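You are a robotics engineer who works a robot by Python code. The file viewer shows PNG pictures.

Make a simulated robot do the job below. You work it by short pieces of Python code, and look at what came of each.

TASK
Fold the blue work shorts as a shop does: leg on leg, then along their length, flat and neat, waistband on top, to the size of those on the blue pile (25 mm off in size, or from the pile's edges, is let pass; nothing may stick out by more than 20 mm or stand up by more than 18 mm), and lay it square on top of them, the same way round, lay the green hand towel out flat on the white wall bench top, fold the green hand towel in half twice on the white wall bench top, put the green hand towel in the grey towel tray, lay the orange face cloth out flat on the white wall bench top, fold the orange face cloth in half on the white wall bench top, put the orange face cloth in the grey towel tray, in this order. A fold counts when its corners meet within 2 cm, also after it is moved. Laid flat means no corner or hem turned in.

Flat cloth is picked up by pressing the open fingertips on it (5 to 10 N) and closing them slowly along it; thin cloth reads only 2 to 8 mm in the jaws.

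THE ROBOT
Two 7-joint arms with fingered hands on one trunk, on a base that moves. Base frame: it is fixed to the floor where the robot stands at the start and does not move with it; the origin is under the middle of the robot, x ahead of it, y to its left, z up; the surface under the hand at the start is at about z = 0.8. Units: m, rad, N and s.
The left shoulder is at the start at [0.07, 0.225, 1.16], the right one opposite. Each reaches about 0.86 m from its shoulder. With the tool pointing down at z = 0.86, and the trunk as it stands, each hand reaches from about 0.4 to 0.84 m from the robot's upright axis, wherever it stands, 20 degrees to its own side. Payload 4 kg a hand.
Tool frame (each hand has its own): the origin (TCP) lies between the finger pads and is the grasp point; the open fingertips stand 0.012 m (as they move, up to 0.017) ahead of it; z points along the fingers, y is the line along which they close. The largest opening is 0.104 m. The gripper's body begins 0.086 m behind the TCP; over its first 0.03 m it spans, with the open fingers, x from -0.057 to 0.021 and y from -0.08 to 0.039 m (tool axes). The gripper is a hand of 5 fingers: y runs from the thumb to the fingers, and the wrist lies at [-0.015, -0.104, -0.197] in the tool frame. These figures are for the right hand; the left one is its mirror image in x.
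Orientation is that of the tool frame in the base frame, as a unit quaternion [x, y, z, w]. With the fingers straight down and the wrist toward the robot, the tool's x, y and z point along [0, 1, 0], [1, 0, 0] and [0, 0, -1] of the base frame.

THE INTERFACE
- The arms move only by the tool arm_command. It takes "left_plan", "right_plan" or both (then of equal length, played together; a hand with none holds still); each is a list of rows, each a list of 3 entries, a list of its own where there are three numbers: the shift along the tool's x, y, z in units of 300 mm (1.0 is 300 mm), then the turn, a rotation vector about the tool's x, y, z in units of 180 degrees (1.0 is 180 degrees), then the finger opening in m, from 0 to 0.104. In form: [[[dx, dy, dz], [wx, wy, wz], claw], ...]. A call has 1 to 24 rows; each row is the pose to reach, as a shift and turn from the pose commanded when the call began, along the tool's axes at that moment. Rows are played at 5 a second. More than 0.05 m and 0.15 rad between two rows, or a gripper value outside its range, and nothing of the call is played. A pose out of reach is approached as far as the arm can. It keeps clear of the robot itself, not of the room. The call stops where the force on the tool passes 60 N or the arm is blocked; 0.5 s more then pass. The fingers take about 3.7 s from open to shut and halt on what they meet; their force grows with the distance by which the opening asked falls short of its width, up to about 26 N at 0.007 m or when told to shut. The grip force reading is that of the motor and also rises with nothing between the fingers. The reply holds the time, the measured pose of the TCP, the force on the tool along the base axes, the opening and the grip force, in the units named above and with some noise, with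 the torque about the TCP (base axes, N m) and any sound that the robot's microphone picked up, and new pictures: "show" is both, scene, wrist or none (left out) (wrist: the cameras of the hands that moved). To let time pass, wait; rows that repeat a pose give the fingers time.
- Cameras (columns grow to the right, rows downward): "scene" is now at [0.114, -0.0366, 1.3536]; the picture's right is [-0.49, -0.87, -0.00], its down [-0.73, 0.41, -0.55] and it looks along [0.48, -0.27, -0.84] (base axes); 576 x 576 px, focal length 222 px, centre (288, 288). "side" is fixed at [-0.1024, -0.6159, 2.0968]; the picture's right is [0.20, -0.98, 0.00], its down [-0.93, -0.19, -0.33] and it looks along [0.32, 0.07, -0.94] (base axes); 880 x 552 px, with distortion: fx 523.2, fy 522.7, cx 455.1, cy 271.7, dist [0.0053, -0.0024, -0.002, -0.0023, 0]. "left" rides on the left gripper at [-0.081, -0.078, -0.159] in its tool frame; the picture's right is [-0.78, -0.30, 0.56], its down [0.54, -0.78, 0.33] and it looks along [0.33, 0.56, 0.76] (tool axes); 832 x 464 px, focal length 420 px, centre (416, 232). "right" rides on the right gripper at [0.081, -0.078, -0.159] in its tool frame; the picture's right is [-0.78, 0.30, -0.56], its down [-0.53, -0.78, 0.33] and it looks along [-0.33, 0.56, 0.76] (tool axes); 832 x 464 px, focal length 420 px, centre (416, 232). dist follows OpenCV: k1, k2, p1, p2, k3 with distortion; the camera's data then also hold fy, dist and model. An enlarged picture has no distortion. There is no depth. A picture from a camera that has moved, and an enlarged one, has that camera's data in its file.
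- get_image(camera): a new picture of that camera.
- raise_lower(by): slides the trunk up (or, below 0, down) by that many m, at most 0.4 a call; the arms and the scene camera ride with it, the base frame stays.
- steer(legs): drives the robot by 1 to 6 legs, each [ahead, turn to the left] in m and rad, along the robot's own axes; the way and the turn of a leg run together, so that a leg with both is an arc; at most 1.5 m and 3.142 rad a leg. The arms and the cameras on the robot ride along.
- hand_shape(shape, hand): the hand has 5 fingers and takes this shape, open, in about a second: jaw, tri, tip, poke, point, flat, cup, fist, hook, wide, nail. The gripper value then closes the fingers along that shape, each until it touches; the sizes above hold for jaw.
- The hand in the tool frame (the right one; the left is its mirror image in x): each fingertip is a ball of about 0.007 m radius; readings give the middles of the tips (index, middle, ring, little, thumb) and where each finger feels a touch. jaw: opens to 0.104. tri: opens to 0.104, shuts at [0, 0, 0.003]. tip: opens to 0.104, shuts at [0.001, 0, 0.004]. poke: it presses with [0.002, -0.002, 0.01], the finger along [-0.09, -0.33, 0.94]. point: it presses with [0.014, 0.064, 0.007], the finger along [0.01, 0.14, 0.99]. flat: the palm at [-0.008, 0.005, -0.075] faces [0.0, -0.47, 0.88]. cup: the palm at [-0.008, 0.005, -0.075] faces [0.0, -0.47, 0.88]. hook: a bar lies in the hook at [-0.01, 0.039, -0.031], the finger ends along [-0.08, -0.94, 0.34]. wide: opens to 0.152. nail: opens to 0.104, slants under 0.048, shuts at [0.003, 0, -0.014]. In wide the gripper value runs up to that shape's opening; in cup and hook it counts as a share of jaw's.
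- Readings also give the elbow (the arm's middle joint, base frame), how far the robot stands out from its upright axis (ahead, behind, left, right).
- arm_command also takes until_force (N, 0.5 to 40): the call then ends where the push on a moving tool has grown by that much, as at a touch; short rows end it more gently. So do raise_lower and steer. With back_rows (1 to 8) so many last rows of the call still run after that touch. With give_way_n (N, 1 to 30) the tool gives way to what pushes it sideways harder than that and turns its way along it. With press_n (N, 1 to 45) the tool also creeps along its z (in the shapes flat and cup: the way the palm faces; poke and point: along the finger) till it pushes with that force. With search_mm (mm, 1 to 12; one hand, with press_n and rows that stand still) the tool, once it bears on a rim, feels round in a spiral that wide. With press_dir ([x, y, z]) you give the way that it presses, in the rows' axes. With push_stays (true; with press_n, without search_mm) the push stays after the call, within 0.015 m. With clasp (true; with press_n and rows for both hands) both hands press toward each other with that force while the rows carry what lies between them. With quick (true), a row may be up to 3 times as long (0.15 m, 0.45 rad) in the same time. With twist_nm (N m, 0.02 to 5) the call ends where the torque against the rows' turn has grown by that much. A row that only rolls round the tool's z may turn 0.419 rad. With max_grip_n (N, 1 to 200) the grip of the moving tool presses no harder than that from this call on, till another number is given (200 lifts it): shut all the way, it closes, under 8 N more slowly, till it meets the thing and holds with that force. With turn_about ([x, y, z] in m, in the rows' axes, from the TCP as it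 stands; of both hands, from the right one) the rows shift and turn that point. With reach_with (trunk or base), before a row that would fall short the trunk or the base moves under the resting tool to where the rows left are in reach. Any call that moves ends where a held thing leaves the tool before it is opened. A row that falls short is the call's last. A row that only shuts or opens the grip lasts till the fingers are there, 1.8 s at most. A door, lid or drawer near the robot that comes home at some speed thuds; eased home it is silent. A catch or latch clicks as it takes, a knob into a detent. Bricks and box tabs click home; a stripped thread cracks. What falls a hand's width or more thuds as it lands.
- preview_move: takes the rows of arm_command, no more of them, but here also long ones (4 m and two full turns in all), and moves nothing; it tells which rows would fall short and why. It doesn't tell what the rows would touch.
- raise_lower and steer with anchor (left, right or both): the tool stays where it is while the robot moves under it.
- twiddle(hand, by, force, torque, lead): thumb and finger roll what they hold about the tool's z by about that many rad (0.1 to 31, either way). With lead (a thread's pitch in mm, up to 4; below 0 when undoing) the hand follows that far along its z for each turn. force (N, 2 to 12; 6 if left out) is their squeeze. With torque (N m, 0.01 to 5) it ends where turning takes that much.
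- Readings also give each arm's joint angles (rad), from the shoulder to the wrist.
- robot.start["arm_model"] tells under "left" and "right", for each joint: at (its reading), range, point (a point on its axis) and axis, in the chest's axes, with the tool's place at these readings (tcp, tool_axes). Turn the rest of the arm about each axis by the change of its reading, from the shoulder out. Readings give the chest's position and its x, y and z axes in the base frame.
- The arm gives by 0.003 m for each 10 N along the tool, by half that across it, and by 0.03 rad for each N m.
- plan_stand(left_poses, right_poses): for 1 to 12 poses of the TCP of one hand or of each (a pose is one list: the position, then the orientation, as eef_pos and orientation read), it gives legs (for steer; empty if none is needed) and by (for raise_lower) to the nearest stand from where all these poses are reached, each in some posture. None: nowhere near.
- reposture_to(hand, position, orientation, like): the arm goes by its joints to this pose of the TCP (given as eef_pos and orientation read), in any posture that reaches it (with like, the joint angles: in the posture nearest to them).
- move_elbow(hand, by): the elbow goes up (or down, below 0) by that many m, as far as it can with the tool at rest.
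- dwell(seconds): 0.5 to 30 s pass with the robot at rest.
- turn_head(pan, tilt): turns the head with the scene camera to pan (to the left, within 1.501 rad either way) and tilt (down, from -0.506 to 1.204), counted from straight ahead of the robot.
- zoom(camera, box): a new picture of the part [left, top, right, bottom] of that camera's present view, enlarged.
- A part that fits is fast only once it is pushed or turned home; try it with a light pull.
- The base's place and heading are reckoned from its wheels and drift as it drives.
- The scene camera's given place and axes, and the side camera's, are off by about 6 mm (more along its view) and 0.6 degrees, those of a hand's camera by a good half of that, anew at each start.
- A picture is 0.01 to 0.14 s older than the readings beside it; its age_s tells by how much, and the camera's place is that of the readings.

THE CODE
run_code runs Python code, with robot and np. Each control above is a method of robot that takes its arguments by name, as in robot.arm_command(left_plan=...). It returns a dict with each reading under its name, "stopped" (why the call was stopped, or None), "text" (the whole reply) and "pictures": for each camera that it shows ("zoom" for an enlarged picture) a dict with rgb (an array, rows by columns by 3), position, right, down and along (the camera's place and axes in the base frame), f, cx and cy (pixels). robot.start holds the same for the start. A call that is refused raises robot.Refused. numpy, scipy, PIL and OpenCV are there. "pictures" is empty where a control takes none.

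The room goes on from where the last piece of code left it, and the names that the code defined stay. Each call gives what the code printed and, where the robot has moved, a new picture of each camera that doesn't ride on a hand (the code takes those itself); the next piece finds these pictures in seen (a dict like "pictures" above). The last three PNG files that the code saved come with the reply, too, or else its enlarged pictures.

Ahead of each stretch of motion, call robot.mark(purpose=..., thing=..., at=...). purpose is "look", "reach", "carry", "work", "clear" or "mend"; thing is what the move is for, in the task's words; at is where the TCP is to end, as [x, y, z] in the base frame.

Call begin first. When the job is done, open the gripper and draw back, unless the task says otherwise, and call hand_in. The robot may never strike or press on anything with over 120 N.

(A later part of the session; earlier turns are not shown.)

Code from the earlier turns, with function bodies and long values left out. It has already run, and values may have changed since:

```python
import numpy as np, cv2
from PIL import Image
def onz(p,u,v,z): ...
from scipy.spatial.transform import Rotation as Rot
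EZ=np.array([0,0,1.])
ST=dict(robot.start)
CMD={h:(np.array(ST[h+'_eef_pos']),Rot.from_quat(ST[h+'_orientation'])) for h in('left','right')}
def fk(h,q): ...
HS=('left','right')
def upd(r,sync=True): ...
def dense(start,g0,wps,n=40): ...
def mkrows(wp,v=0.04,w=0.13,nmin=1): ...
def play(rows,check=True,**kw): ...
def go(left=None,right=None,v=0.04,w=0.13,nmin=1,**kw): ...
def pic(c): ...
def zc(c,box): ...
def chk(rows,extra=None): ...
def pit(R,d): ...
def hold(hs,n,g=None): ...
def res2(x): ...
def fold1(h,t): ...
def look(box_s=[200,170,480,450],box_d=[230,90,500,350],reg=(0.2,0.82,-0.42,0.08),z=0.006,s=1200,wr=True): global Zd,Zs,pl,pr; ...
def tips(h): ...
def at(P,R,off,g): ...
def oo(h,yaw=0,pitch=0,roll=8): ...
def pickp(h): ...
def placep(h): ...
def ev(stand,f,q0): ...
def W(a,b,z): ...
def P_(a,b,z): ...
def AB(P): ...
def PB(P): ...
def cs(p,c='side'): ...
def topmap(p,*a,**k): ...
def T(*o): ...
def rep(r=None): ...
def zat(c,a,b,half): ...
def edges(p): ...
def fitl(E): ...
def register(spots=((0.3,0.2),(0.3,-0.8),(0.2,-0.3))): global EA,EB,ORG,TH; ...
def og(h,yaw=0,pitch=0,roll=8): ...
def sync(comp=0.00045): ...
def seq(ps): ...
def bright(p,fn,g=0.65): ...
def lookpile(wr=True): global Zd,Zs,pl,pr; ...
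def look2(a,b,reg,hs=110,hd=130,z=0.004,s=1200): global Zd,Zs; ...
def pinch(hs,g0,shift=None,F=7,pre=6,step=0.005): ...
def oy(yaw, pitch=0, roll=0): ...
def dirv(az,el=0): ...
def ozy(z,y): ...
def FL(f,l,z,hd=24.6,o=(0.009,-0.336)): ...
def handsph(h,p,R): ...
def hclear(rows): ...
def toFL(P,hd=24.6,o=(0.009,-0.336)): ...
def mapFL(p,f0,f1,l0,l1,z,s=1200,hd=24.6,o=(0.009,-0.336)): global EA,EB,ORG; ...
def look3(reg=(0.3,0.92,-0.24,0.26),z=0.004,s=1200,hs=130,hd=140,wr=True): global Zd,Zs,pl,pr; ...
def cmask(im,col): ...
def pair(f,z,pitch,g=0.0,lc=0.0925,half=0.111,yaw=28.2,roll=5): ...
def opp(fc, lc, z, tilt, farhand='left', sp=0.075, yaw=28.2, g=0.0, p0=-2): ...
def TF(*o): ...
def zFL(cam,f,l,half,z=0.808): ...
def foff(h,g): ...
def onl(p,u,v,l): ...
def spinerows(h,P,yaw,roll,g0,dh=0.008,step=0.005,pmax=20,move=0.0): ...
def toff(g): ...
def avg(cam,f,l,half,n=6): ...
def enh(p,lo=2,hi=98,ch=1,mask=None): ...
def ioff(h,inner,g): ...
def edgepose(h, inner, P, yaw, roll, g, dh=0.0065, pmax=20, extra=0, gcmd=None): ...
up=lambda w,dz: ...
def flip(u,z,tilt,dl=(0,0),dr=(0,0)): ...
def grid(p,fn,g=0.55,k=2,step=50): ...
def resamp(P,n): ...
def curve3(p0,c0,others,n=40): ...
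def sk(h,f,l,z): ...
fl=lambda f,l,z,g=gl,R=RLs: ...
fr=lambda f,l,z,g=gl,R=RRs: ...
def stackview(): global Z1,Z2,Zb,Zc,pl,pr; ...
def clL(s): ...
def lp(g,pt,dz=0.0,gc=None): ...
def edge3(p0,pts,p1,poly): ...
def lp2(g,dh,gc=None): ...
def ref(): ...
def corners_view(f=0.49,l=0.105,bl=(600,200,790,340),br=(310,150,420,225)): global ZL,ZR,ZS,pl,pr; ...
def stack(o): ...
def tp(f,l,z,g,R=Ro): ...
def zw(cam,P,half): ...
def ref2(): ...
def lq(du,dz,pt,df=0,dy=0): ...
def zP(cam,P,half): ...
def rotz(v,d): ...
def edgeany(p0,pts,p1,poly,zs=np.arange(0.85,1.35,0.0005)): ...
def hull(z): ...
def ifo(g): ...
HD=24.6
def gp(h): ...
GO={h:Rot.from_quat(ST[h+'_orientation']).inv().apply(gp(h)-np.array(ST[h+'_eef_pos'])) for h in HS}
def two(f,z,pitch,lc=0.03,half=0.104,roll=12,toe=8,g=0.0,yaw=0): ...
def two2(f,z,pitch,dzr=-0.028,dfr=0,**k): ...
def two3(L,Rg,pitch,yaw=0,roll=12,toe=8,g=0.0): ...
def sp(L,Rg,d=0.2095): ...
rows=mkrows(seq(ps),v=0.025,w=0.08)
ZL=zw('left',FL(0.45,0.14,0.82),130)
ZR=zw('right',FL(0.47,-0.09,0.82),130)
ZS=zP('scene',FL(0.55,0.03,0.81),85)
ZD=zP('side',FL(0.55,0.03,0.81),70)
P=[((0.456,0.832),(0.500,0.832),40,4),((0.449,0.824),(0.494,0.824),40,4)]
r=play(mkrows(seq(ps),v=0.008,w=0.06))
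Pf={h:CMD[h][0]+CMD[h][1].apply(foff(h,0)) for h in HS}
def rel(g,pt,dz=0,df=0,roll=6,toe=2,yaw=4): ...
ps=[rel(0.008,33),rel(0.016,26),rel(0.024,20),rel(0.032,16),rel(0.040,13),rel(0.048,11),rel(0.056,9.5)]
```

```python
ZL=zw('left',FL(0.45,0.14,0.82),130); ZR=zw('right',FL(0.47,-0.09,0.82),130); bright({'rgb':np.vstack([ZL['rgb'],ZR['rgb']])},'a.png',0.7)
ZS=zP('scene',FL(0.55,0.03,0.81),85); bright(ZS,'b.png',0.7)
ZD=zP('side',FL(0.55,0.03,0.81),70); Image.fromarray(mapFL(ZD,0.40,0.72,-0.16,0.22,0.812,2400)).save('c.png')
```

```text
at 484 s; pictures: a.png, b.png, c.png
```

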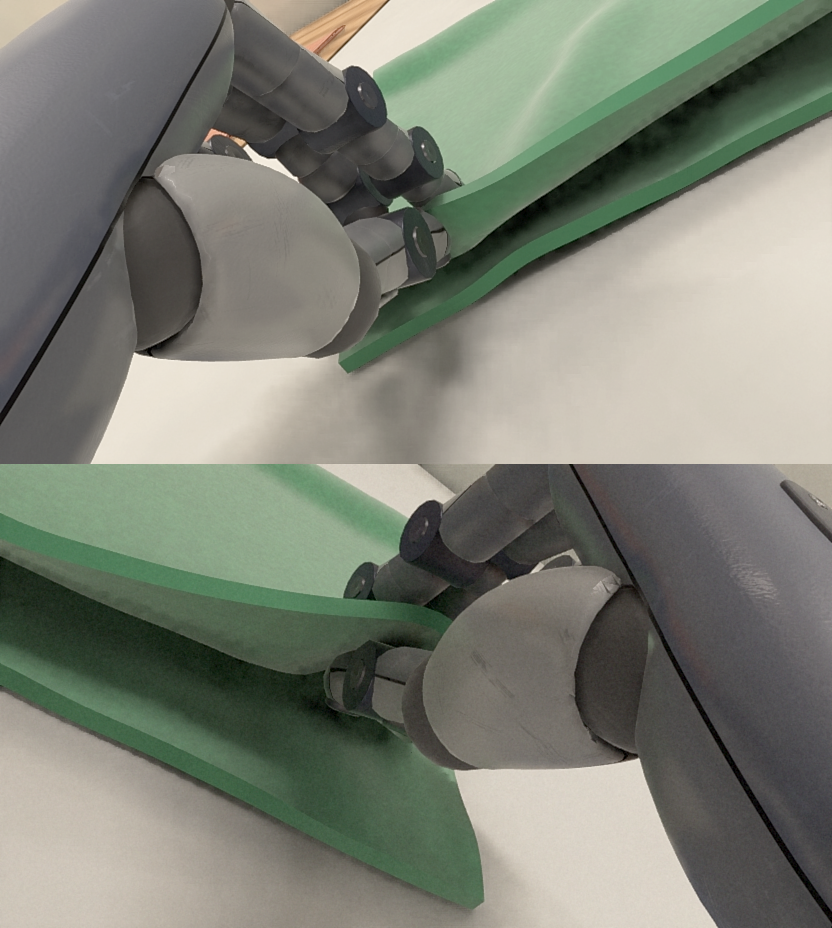

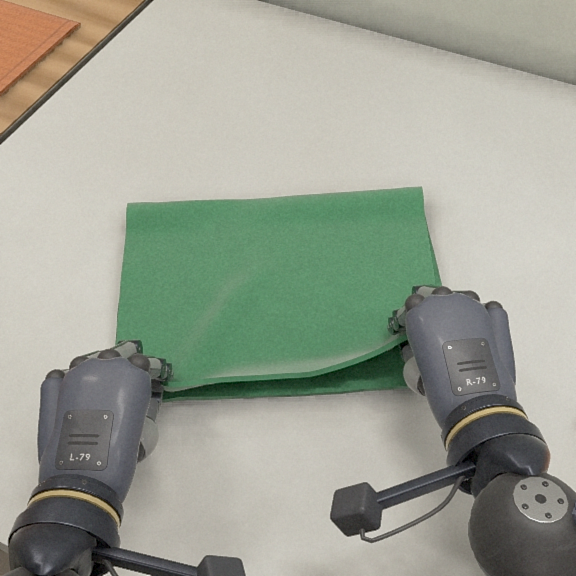

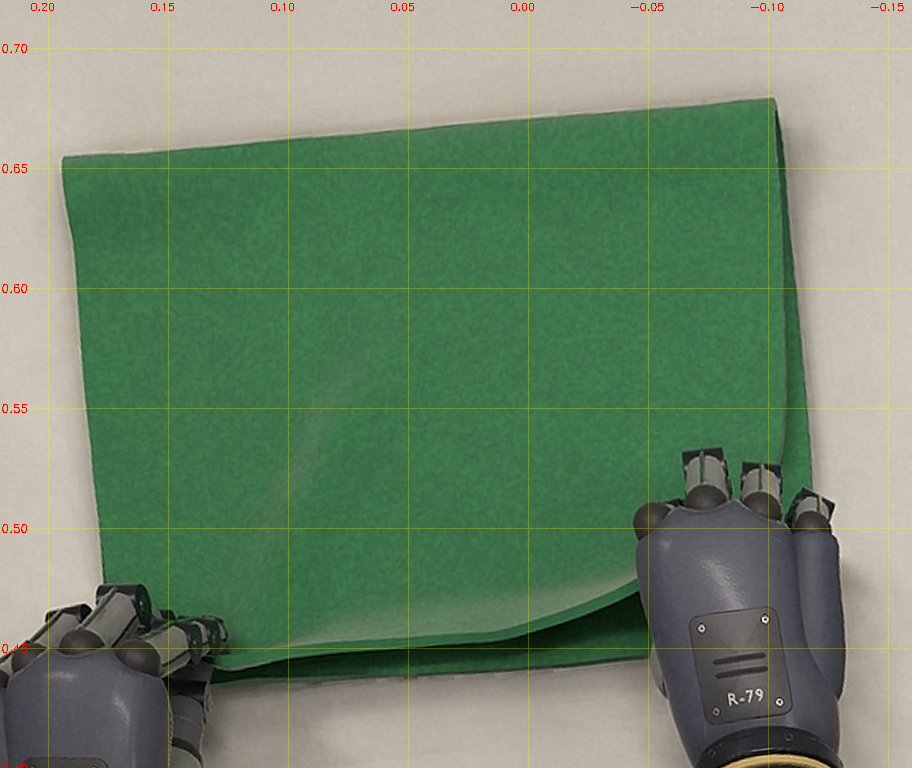

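```python
Pf['right']=Pf['right']-dirv(HD+94)*0.005-EZ*0.002; Pf['left']=Pf['left']-dirv(HD+94)*0.002+EZ*0.002
ps=[rel(0.0,39),rel(0.008,33),rel(0.016,26),rel(0.024,20),rel(0.032,16),rel(0.040,13),rel(0.048,11),rel(0.056,9.5),rel(0.060,9,0.008),rel(0.060,9,0.02)]
robot.mark(purpose='clear',thing='green hand towel',at=list(map(float,ps[-1]['right'][0])))
r=play(seq(ps)); rep(r)
ZL=zw('left',FL(0.45,0.15,0.81),130); ZR=zw('right',FL(0.47,-0.10,0.81),130); bright({'rgb':np.vstack([ZL['rgb'],ZR['rgb']])},'a.png',0.7)
ZS=zP('scene',FL(0.55,0.03,0.81),85); bright(ZS,'b.png',0.7)
ZD=zP('side',FL(0.55,0.03,0.81),70); Image.fromarray(mapFL(ZD,0.40,0.72,-0.16,0.22,0.812,2400)).save('c.png')
```

```text
left [ 0.3291 -0.044   0.846 ] F [ 1.3  1.4 -0.6] open 0.065 gf 0.1 q [ 1.04  0.9  -1.64  2.44  0.18 -1.48  1.68]
right [ 0.4645 -0.2154  0.8464] F [-1.2 -0.2 -0.9] open 0.0589 gf 0.0 q [ 0.83  0.72 -1.29  2.24  0.25 -1.4   1.33]
t 486.6 stopped None chest [ 0.009 -0.336  1.162] hd 24.6
at 487 s; pictures: scene, side, a.png, b.png, c.png
```

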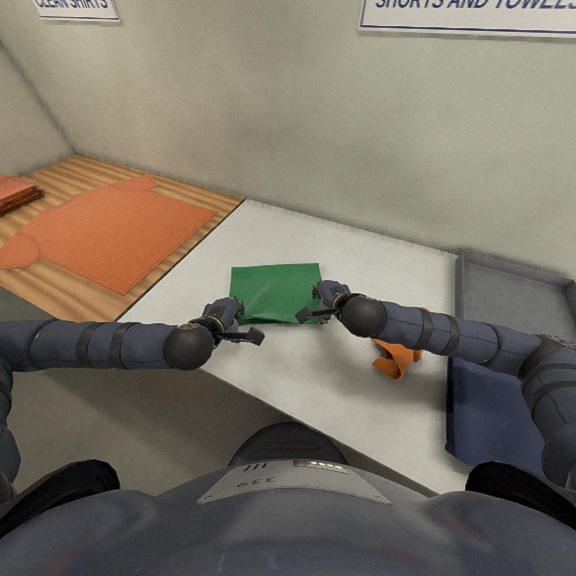

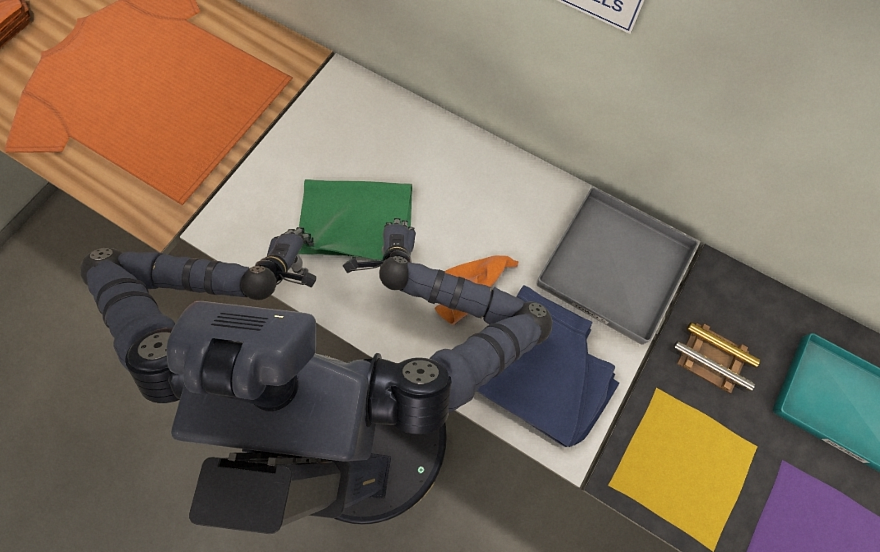

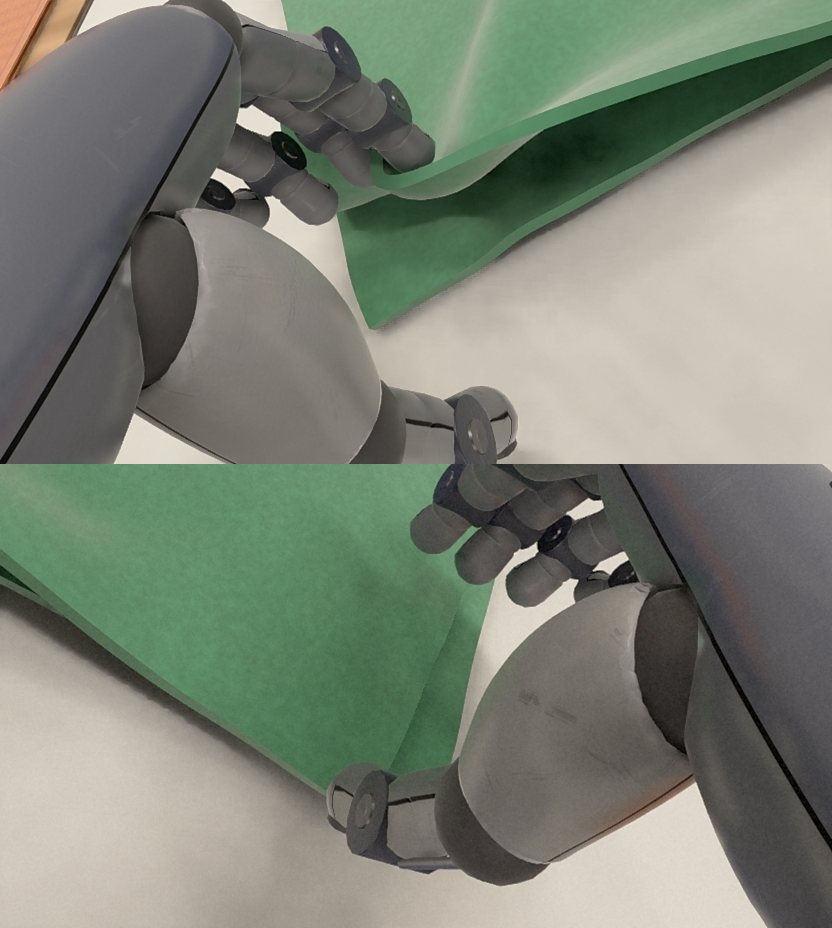

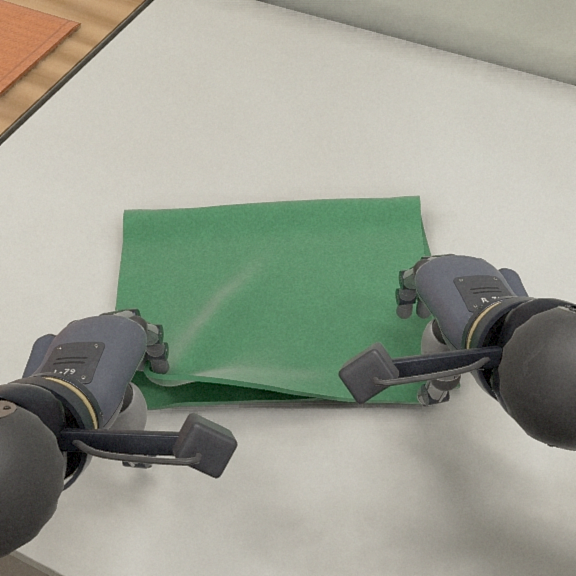

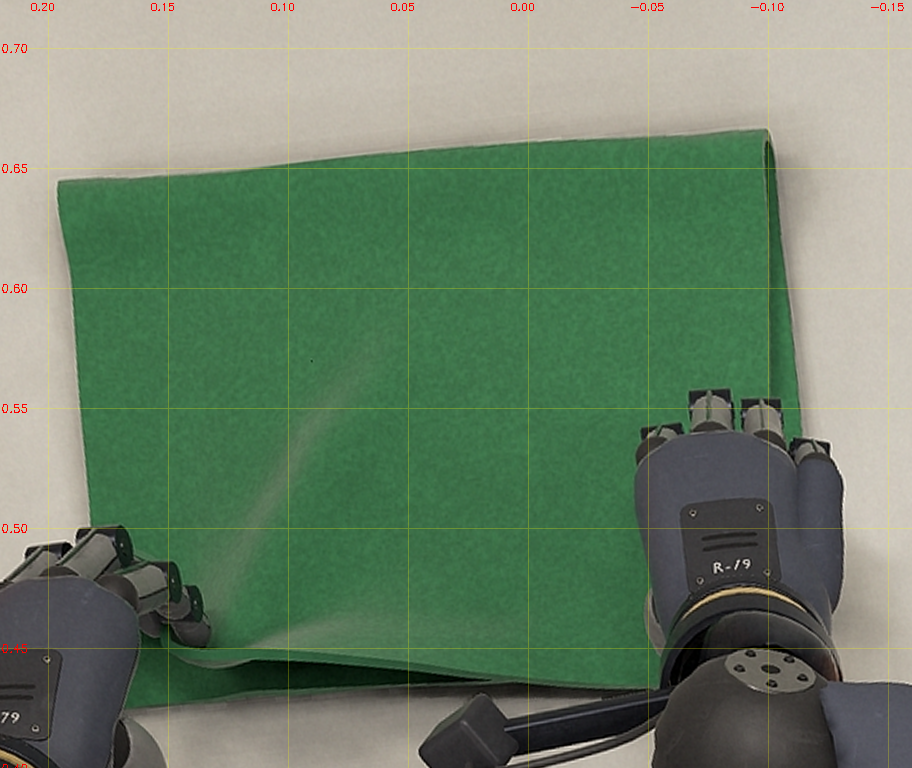

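```python
for nm,uv,z in (('top side',(470,126),0.812),('top side',(395,301),0.812),('bot side',(495,121),0.805),('bot side',(455,301),0.805),('top hem',(320,325),0.811),('top hem',(150,215),0.812)):
    print(nm,toFL(onz(ZR,*uv,z)).round(4))
print('bottom left corner',toFL(onz(ZL,372,329,0.803)).round(4))
print(np.array([toFL(t) for t in tips('left')]).round(4))
PfL=CMD['left'][0]+CMD['left'][1].apply(foff('left',0.06))
def lp(g,pt,d=(0,0,0),gc=None):
    e=dirv(HD+94); w=at(PfL+dirv(HD)*d[0]+dirv(HD+90)*d[1]+EZ*d[2],Rot.from_rotvec(-e*np.radians(pt))*oy(HD+2,0,-6),foff('left',g),g); return (w[0],w[1],g if gc is None else gc)
rows={'left':[lp(0.052,11),lp(0.044,13,(-0.001,0,-0.001)),lp(0.036,15,(-0.001,0,-0.002)),lp(0.028,18,(0,0,-0.003)),lp(0.02,21,(0.001,0,-0.004)),lp(0.012,24,(0.002,0,-0.005)),lp(0.005,27,(0.003,0,-0.005))]+[lp(0.0,28,(0.003,0,-0.005))]*3}
robot.mark(purpose='mend',thing='green hand towel',at=list(map(float,PfL)))
r=play(rows); rep(r); print(np.array(ST['left_fingertips']))
ZL=zw('left',FL(0.45,0.14,0.83),100); bright(ZL,'a.png',0.7)
```

```text
top side [ 0.5227 -0.1008  0.812 ]
top side [ 0.4525 -0.0976  0.812 ]
bot side [ 0.5383 -0.1123  0.805 ]
bot side [ 0.4668 -0.1186  0.805 ]
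top hem [ 0.436  -0.0808  0.811 ]
top hem [ 0.4368 -0.0289  0.812 ]
bottom left corner [0.4292 0.1768 0.803 ]
[[0.4516 0.128  0.8484]
 [0.456  0.1424 0.8482]
 [0.4492 0.1611 0.8495]
 [0.4491 0.177  0.8604]
 [0.3751 0.1309 0.8372]]
left [ 0.3581 -0.0301  0.8437] F [-0.5  1.4  0.5] open 0.0 gf 26.2 q [ 0.94  0.87 -1.75  2.36 -0.34 -1.48  1.77]
right [ 0.4646 -0.2153  0.8461] F [-1.4 -0.1  0.4] open 0.0589 gf 0.1 q [ 0.82  0.72 -1.29  2.24  0.24 -1.39  1.33]
t 490.2 stopped None chest [ 0.009 -0.336  1.163] hd 24.6
[[-0.0077  0.0059  0.0051]
 [ 0.0104 -0.0043  0.0008]
 [ 0.0277 -0.0002  0.001 ]
 [ 0.0434  0.002  -0.0122]
 [ 0.     -0.0028  0.0034]]
at 490 s; pictures: scene, side, a.png
```

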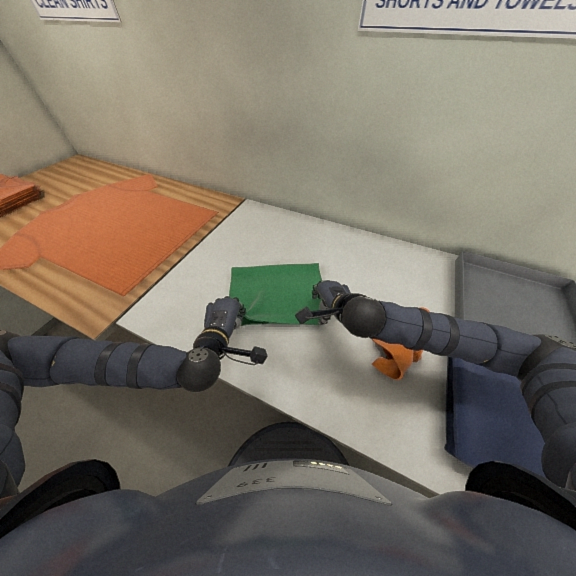

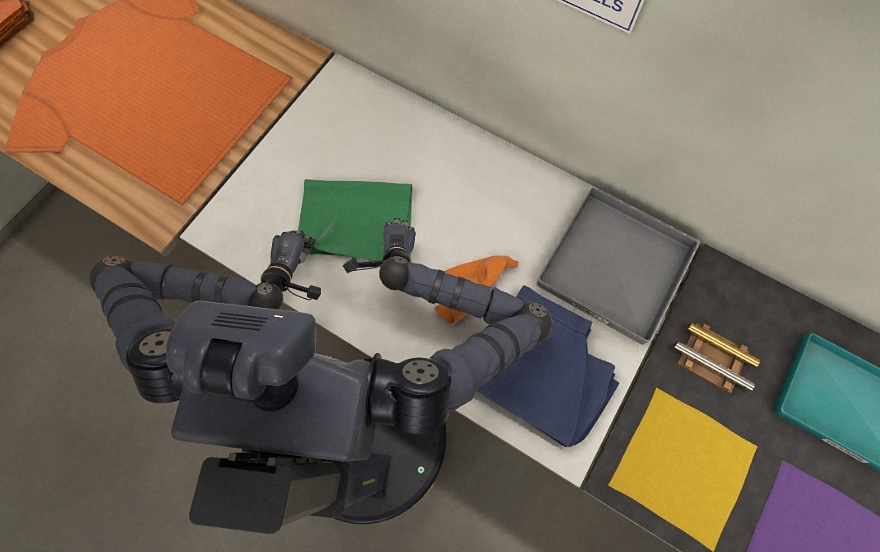

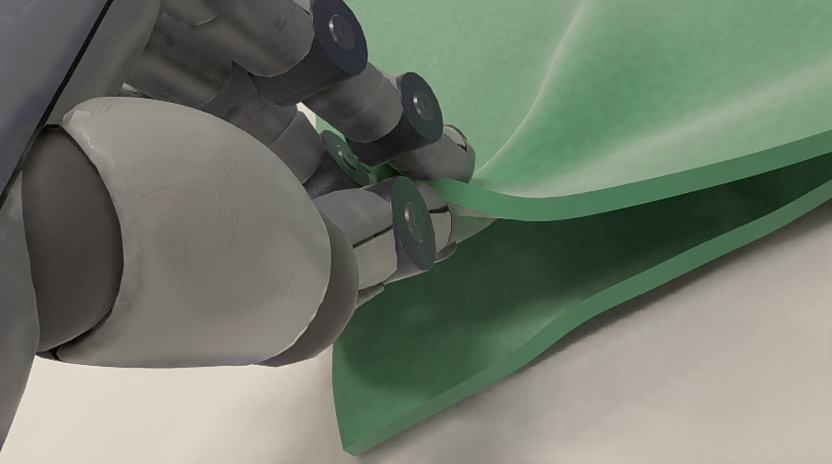

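```python
sync(); GO['left']=np.array([-0.0035,0.002,0.004])
def rpose(Pt,g,pt,roll=8,yaw=4,gc=None):
    e=dirv(HD+94); w=at(FL(*Pt),Rot.from_rotvec(-e*np.radians(pt))*oy(HD+yaw,0,roll),toff(g),g); return (w[0],w[1],g if gc is None else gc)
def lpose(P,pt,roll=10,yaw=-2):
    e=dirv(HD+94); return at(FL(*P),Rot.from_rotvec(-e*np.radians(pt))*oy(HD+yaw,0,-roll),GO['left'],0)
print(toFL(gp('left')),toFL(tips('right')[4]))
rows=mkrows({'left':[lpose((0.458,0.125,0.868),28),lpose((0.468,0.116,0.897),28,12)],'right':[rpose((0.418,-0.07,0.828),0.05,18),rpose((0.420,-0.060,0.8145),0.04,28,12,8)]},v=0.012,w=0.08)
print(len(rows['left']),hclear(rows).min(),chk(rows))
robot.mark(purpose='mend',thing='green hand towel',at=list(map(float,rows['right'][-1][0])))
r=play(rows); rep(r)
ZL=zw('left',FL(0.46,0.0,0.82),160); ZR=zw('right',FL(0.45,-0.06,0.82),130); bright({'rgb':np.vstack([ZL['rgb'],ZR['rgb']])},'a.png',0.7)
ZS=zP('scene',FL(0.55,0.03,0.81),85); bright(ZS,'b.png',0.7)
ZD=zP('side',FL(0.55,0.03,0.81),70); Image.fromarray(mapFL(ZD,0.40,0.72,-0.16,0.22,0.812,2400)).save('c.png')
```

```text
[0.44809019 0.12874794 0.84097967] [ 0.42776661 -0.08422834  0.83785194]
6 0.039 every row is in reach
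left [ 0.3811 -0.0328  0.8992] F [-0.6  1.8 -0.6] open 0.0 gf 25.7 q [ 1.09  0.95 -1.68  2.43 -0.14 -1.32  1.71]
right [ 0.4358 -0.2033  0.8301] F [-0.1 -0.9  1.7] open 0.0391 gf 0.1 q [ 0.61  0.76 -1.41  2.27 -0.39 -1.2   1.52]
t 491.9 stopped None chest [ 0.009 -0.336  1.163] hd 24.6
at 492 s; pictures: scene, side, a.png, b.png, c.png
```

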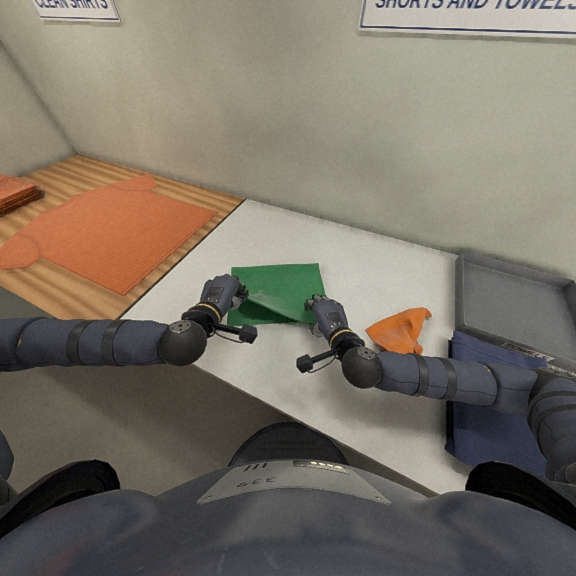

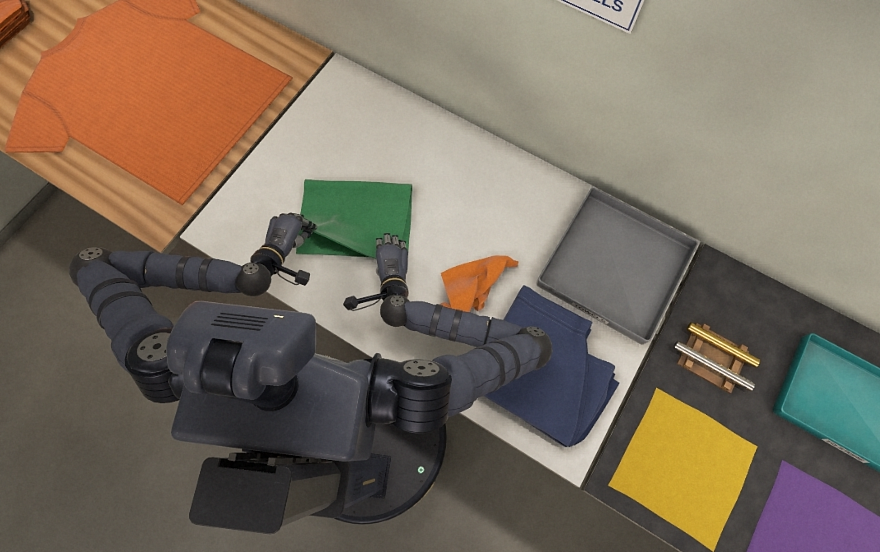

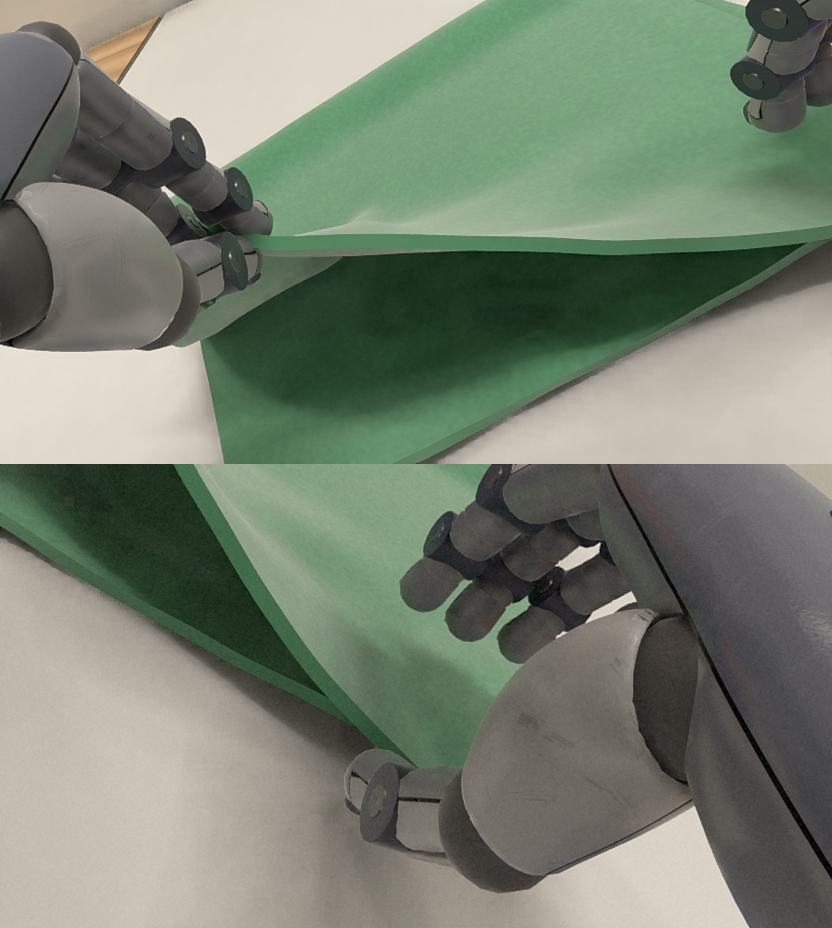

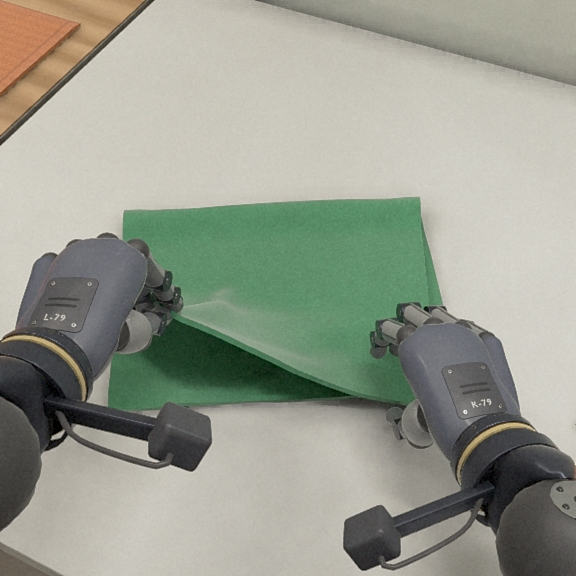

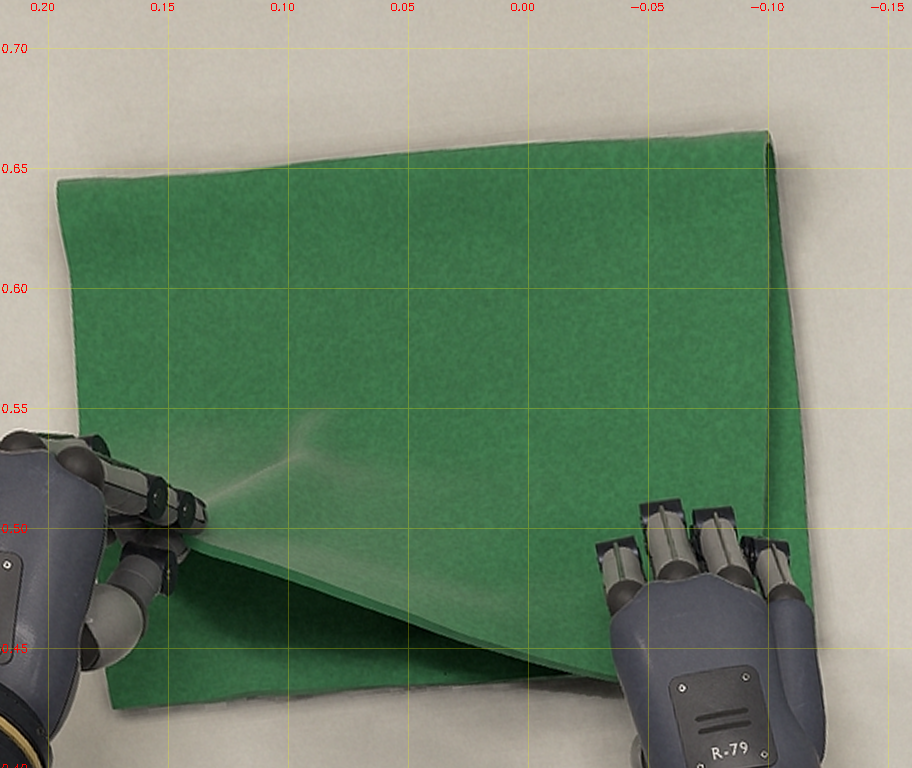

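```python
rows=mkrows({'left':[lpose((0.487,0.108,0.936),27,14)],'right':[rpose((0.421,-0.044,0.8135),0.04,28,16,10)]},v=0.012,w=0.08)
print(len(rows['left']),hclear(rows).min())
robot.mark(purpose='mend',thing='green hand towel',at=list(map(float,rows['right'][-1][0])))
r=play(rows); rep(r); print(toFL(tips('right')[4]))
ZL=zw('left',FL(0.45,-0.04,0.82),90); ZR=zw('right',FL(0.45,-0.05,0.82),90); bright({'rgb':np.vstack([ZL['rgb'],ZR['rgb']])},'a.png',0.7)
ZS=zP('scene',FL(0.47,-0.03,0.81),45); bright(ZS,'b.png',0.7)
```

```text
4 0.075
left [ 0.4018 -0.0322  0.9377] F [-0.3  2.9 -1.7] open 0.0 gf 26.2 q [ 1.18  0.94 -1.58  2.42  0.05 -1.29  1.67]
right [ 0.43   -0.1877  0.8292] F [ 0.  -2.   2.3] open 0.0407 gf 0.1 q [ 0.63  0.75 -1.43  2.25 -0.37 -1.11  1.55]
t 493.5 stopped None chest [ 0.009 -0.336  1.163] hd 24.6
[ 0.4218368  -0.04475983  0.81409409]
at 494 s; pictures: scene, side, a.png, b.png
```

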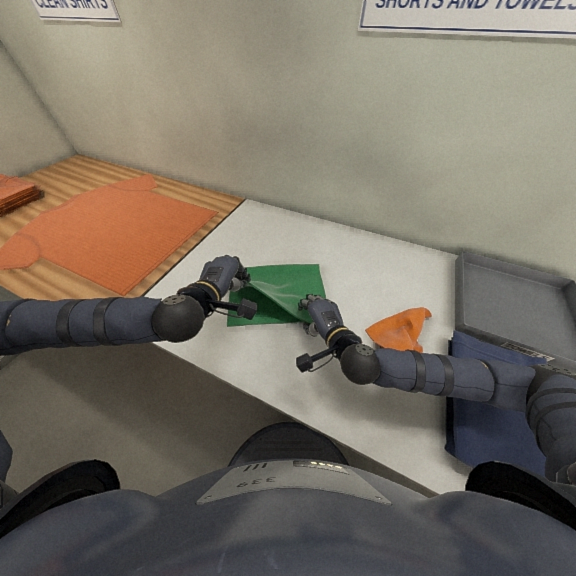

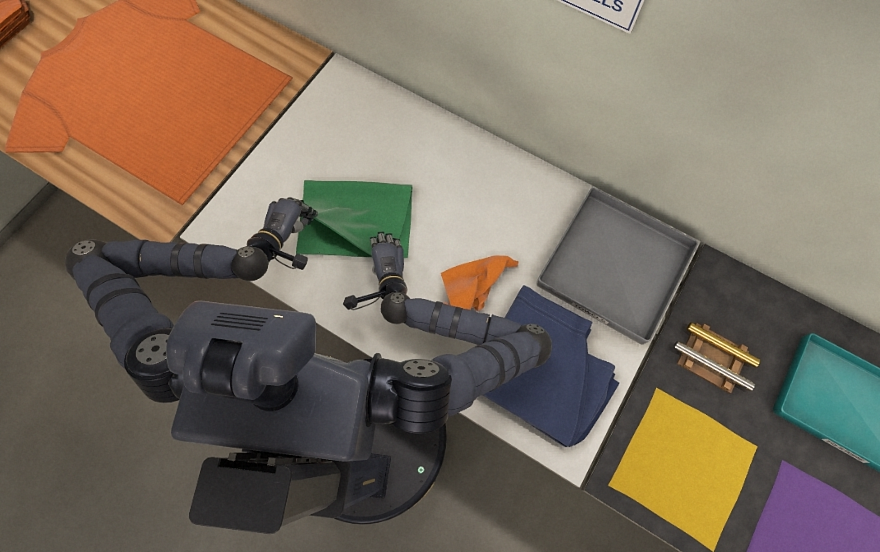

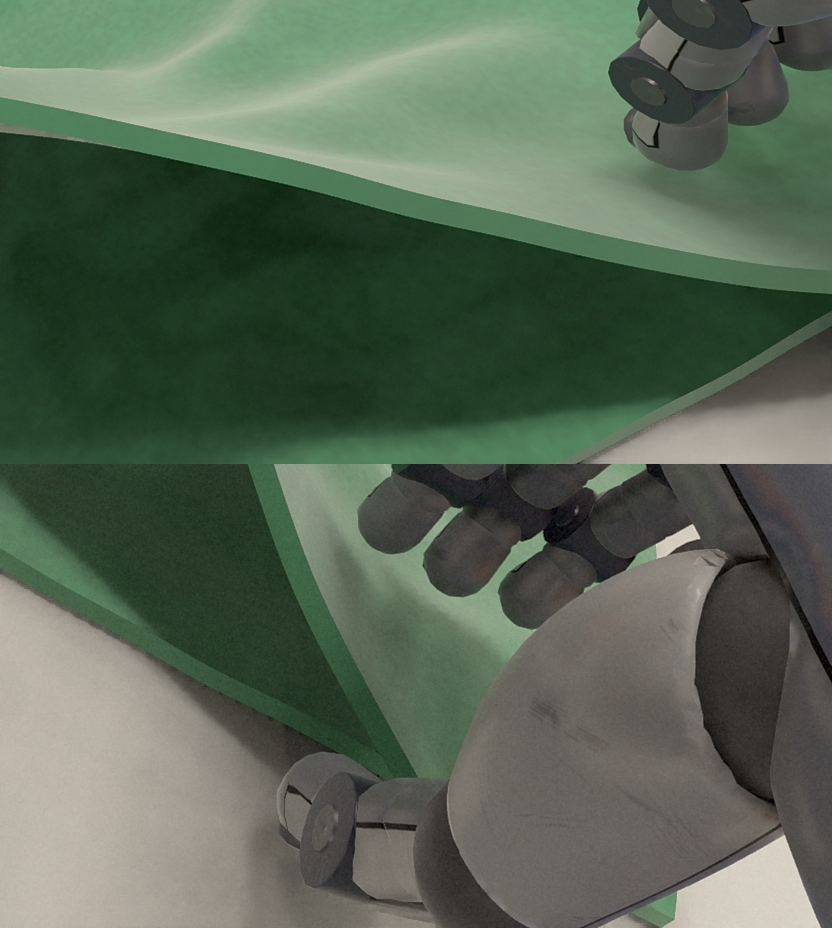

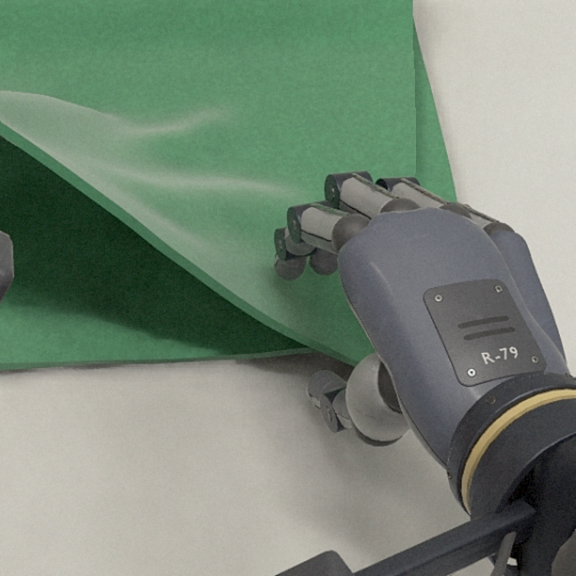

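```python
wp=[rpose((0.426,-0.014,0.8145),0.04,30,18,12),rpose((0.456,-0.012,0.8155),0.036,32,18,12),rpose((0.464,-0.035,0.8165),0.032,33,15,9),rpose((0.466,-0.060,0.8175),0.028,33,12,6)]
rows=mkrows({'right':wp},v=0.012,w=0.08)
print(len(rows['right']),hclear({'right':rows['right'],'left':[(CMD['left'][0],CMD['left'][1],0.0)]*len(rows['right'])}).min())
robot.mark(purpose='mend',thing='green hand towel',at=list(map(float,rows['right'][-1][0])))
r=play(rows); rep(r); print(toFL(tips('right')[4]))
ZL=zw('left',FL(0.45,-0.04,0.82),90); ZR=zw('right',FL(0.46,-0.06,0.82),110); bright({'rgb':np.vstack([ZL['rgb'],ZR['rgb']])},'a.png',0.7)
ZS=zP('scene',FL(0.50,-0.03,0.81),55); bright(ZS,'b.png',0.7)
```

```text
10 0.086
STOPPED stopped in row 8 (right hand): the held thing left the tool; the commanded pose is now the measured one
left [ 0.402  -0.0323  0.9382] F [-1.4  2.  -0.7] open 0.0 gf 26.2 q [ 1.18  0.94 -1.58  2.43  0.05 -1.29  1.67]
right [ 0.4621 -0.1663  0.8322] F [-1.1  0.6 -0.1] open 0.0296 gf 0.1 q [ 0.65  0.7  -1.4   2.14 -0.44 -1.06  1.57]
t 495.9 stopped stopped in row 8 (right hand): the held thing left the tool; the commanded pose is now the measured one chest [ 0.009 -0.336  1.162] hd 24.6
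[ 0.46589417 -0.03575553  0.81759316]
at 496 s; pictures: scene, side, a.png, b.png
```

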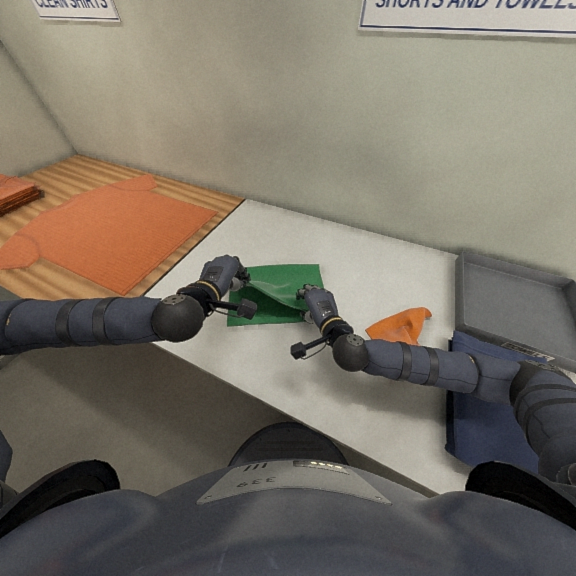

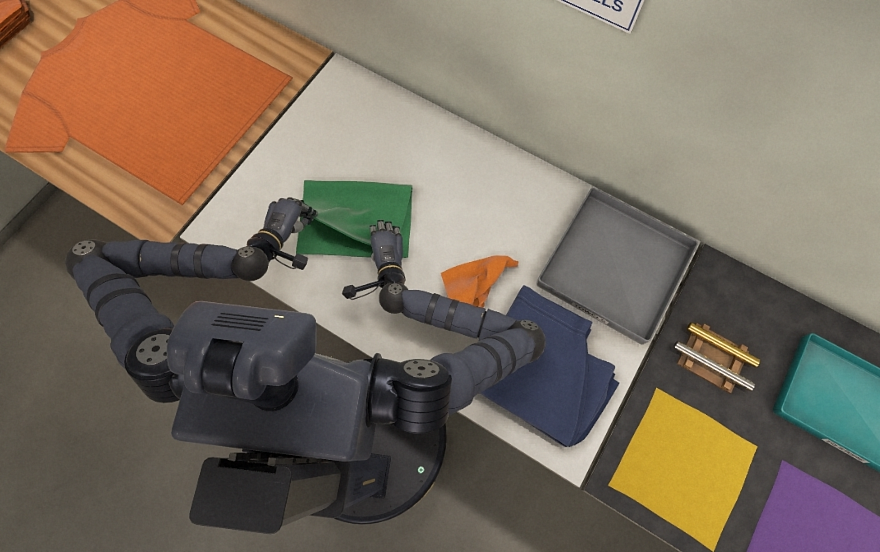

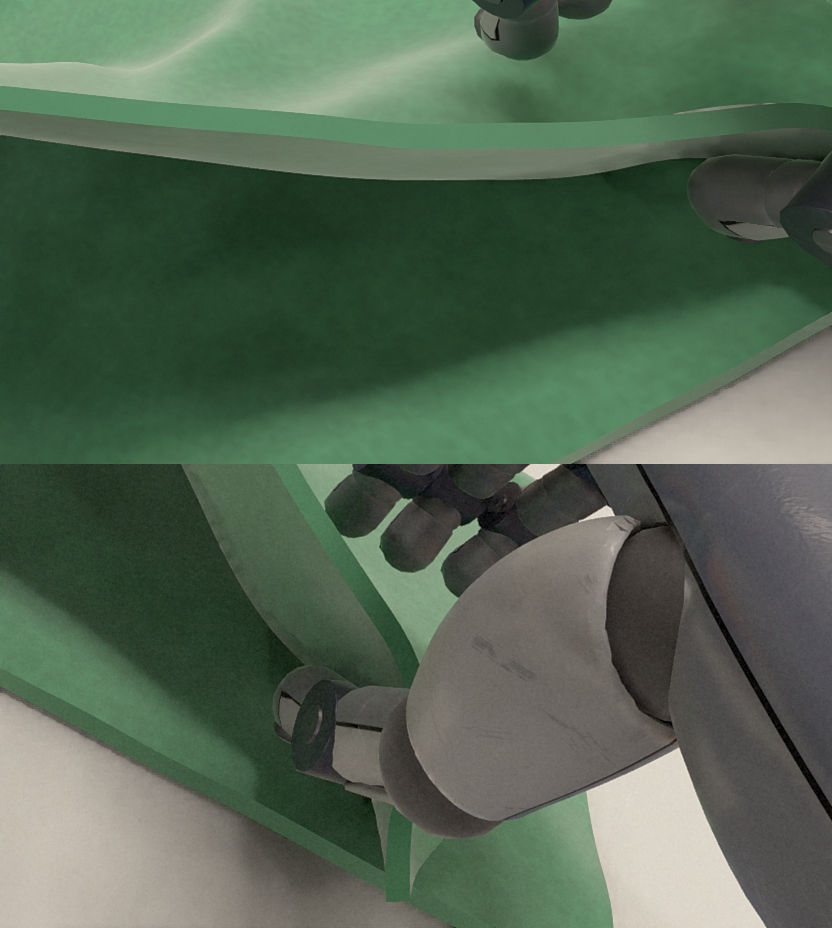

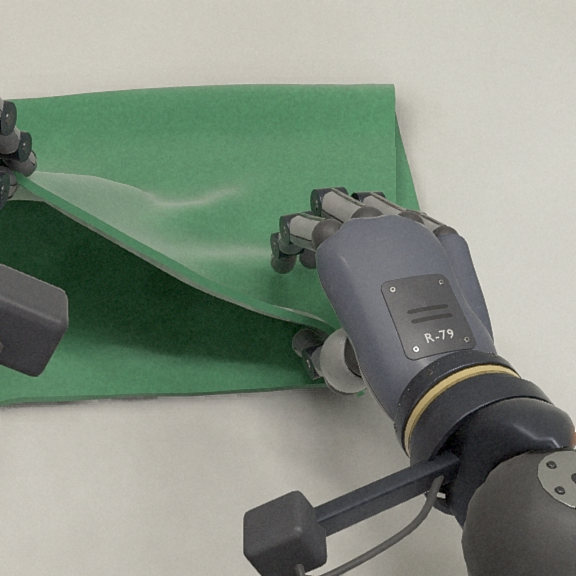

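```python
Pt=(0.471,-0.051,0.819)
rows={'right':[rpose((0.468,-0.044,0.818),0.030,33,13,7),rpose(Pt,0.030,34,12,6)]+[rpose(Pt,g,35,12,6) for g in (0.022,0.014,0.007)]+[rpose(Pt,0.002,35,12,6,gc=0)]*4}
robot.mark(purpose='mend',thing='green hand towel',at=list(map(float,rows['right'][-1][0])))
r=play(rows); rep(r); print(np.array(ST['right_fingertips']))
ZL=zw('left',FL(0.45,-0.04,0.82),90); ZR=zw('right',FL(0.46,-0.06,0.82),110); bright({'rgb':np.vstack([ZL['rgb'],ZR['rgb']])},'a.png',0.7)
ZS=zP('scene',FL(0.50,-0.03,0.81),55); bright(ZS,'b.png',0.7)
print(toFL(gp('left')),toFL(gp('right')),np.linalg.norm(gp('left')-gp('right')))
```

```text
left [ 0.402  -0.032   0.9381] F [-1.1  1.9 -0.8] open 0.0 gf 26.3 q [ 1.18  0.94 -1.58  2.43  0.05 -1.29  1.67]
right [ 0.4639 -0.1834  0.8263] F [0.1 1.7 1.2] open 0.0 gf 26.3 q [ 0.58  0.71 -1.39  2.15 -0.55 -1.13  1.6 ]
t 498.4 stopped None chest [ 0.009 -0.336  1.162] hd 24.6
[[ 0.009   0.005   0.0055]
 [-0.0112  0.005   0.0039]
 [-0.0284  0.0002  0.001 ]
 [-0.0429  0.0016 -0.012 ]
 [ 0.001  -0.0098  0.0036]]
[0.48660072 0.10805027 0.93571541] [ 0.47737536 -0.04987149  0.82157292] 0.1950715235188714
at 499 s; pictures: scene, side, a.png, b.png
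```

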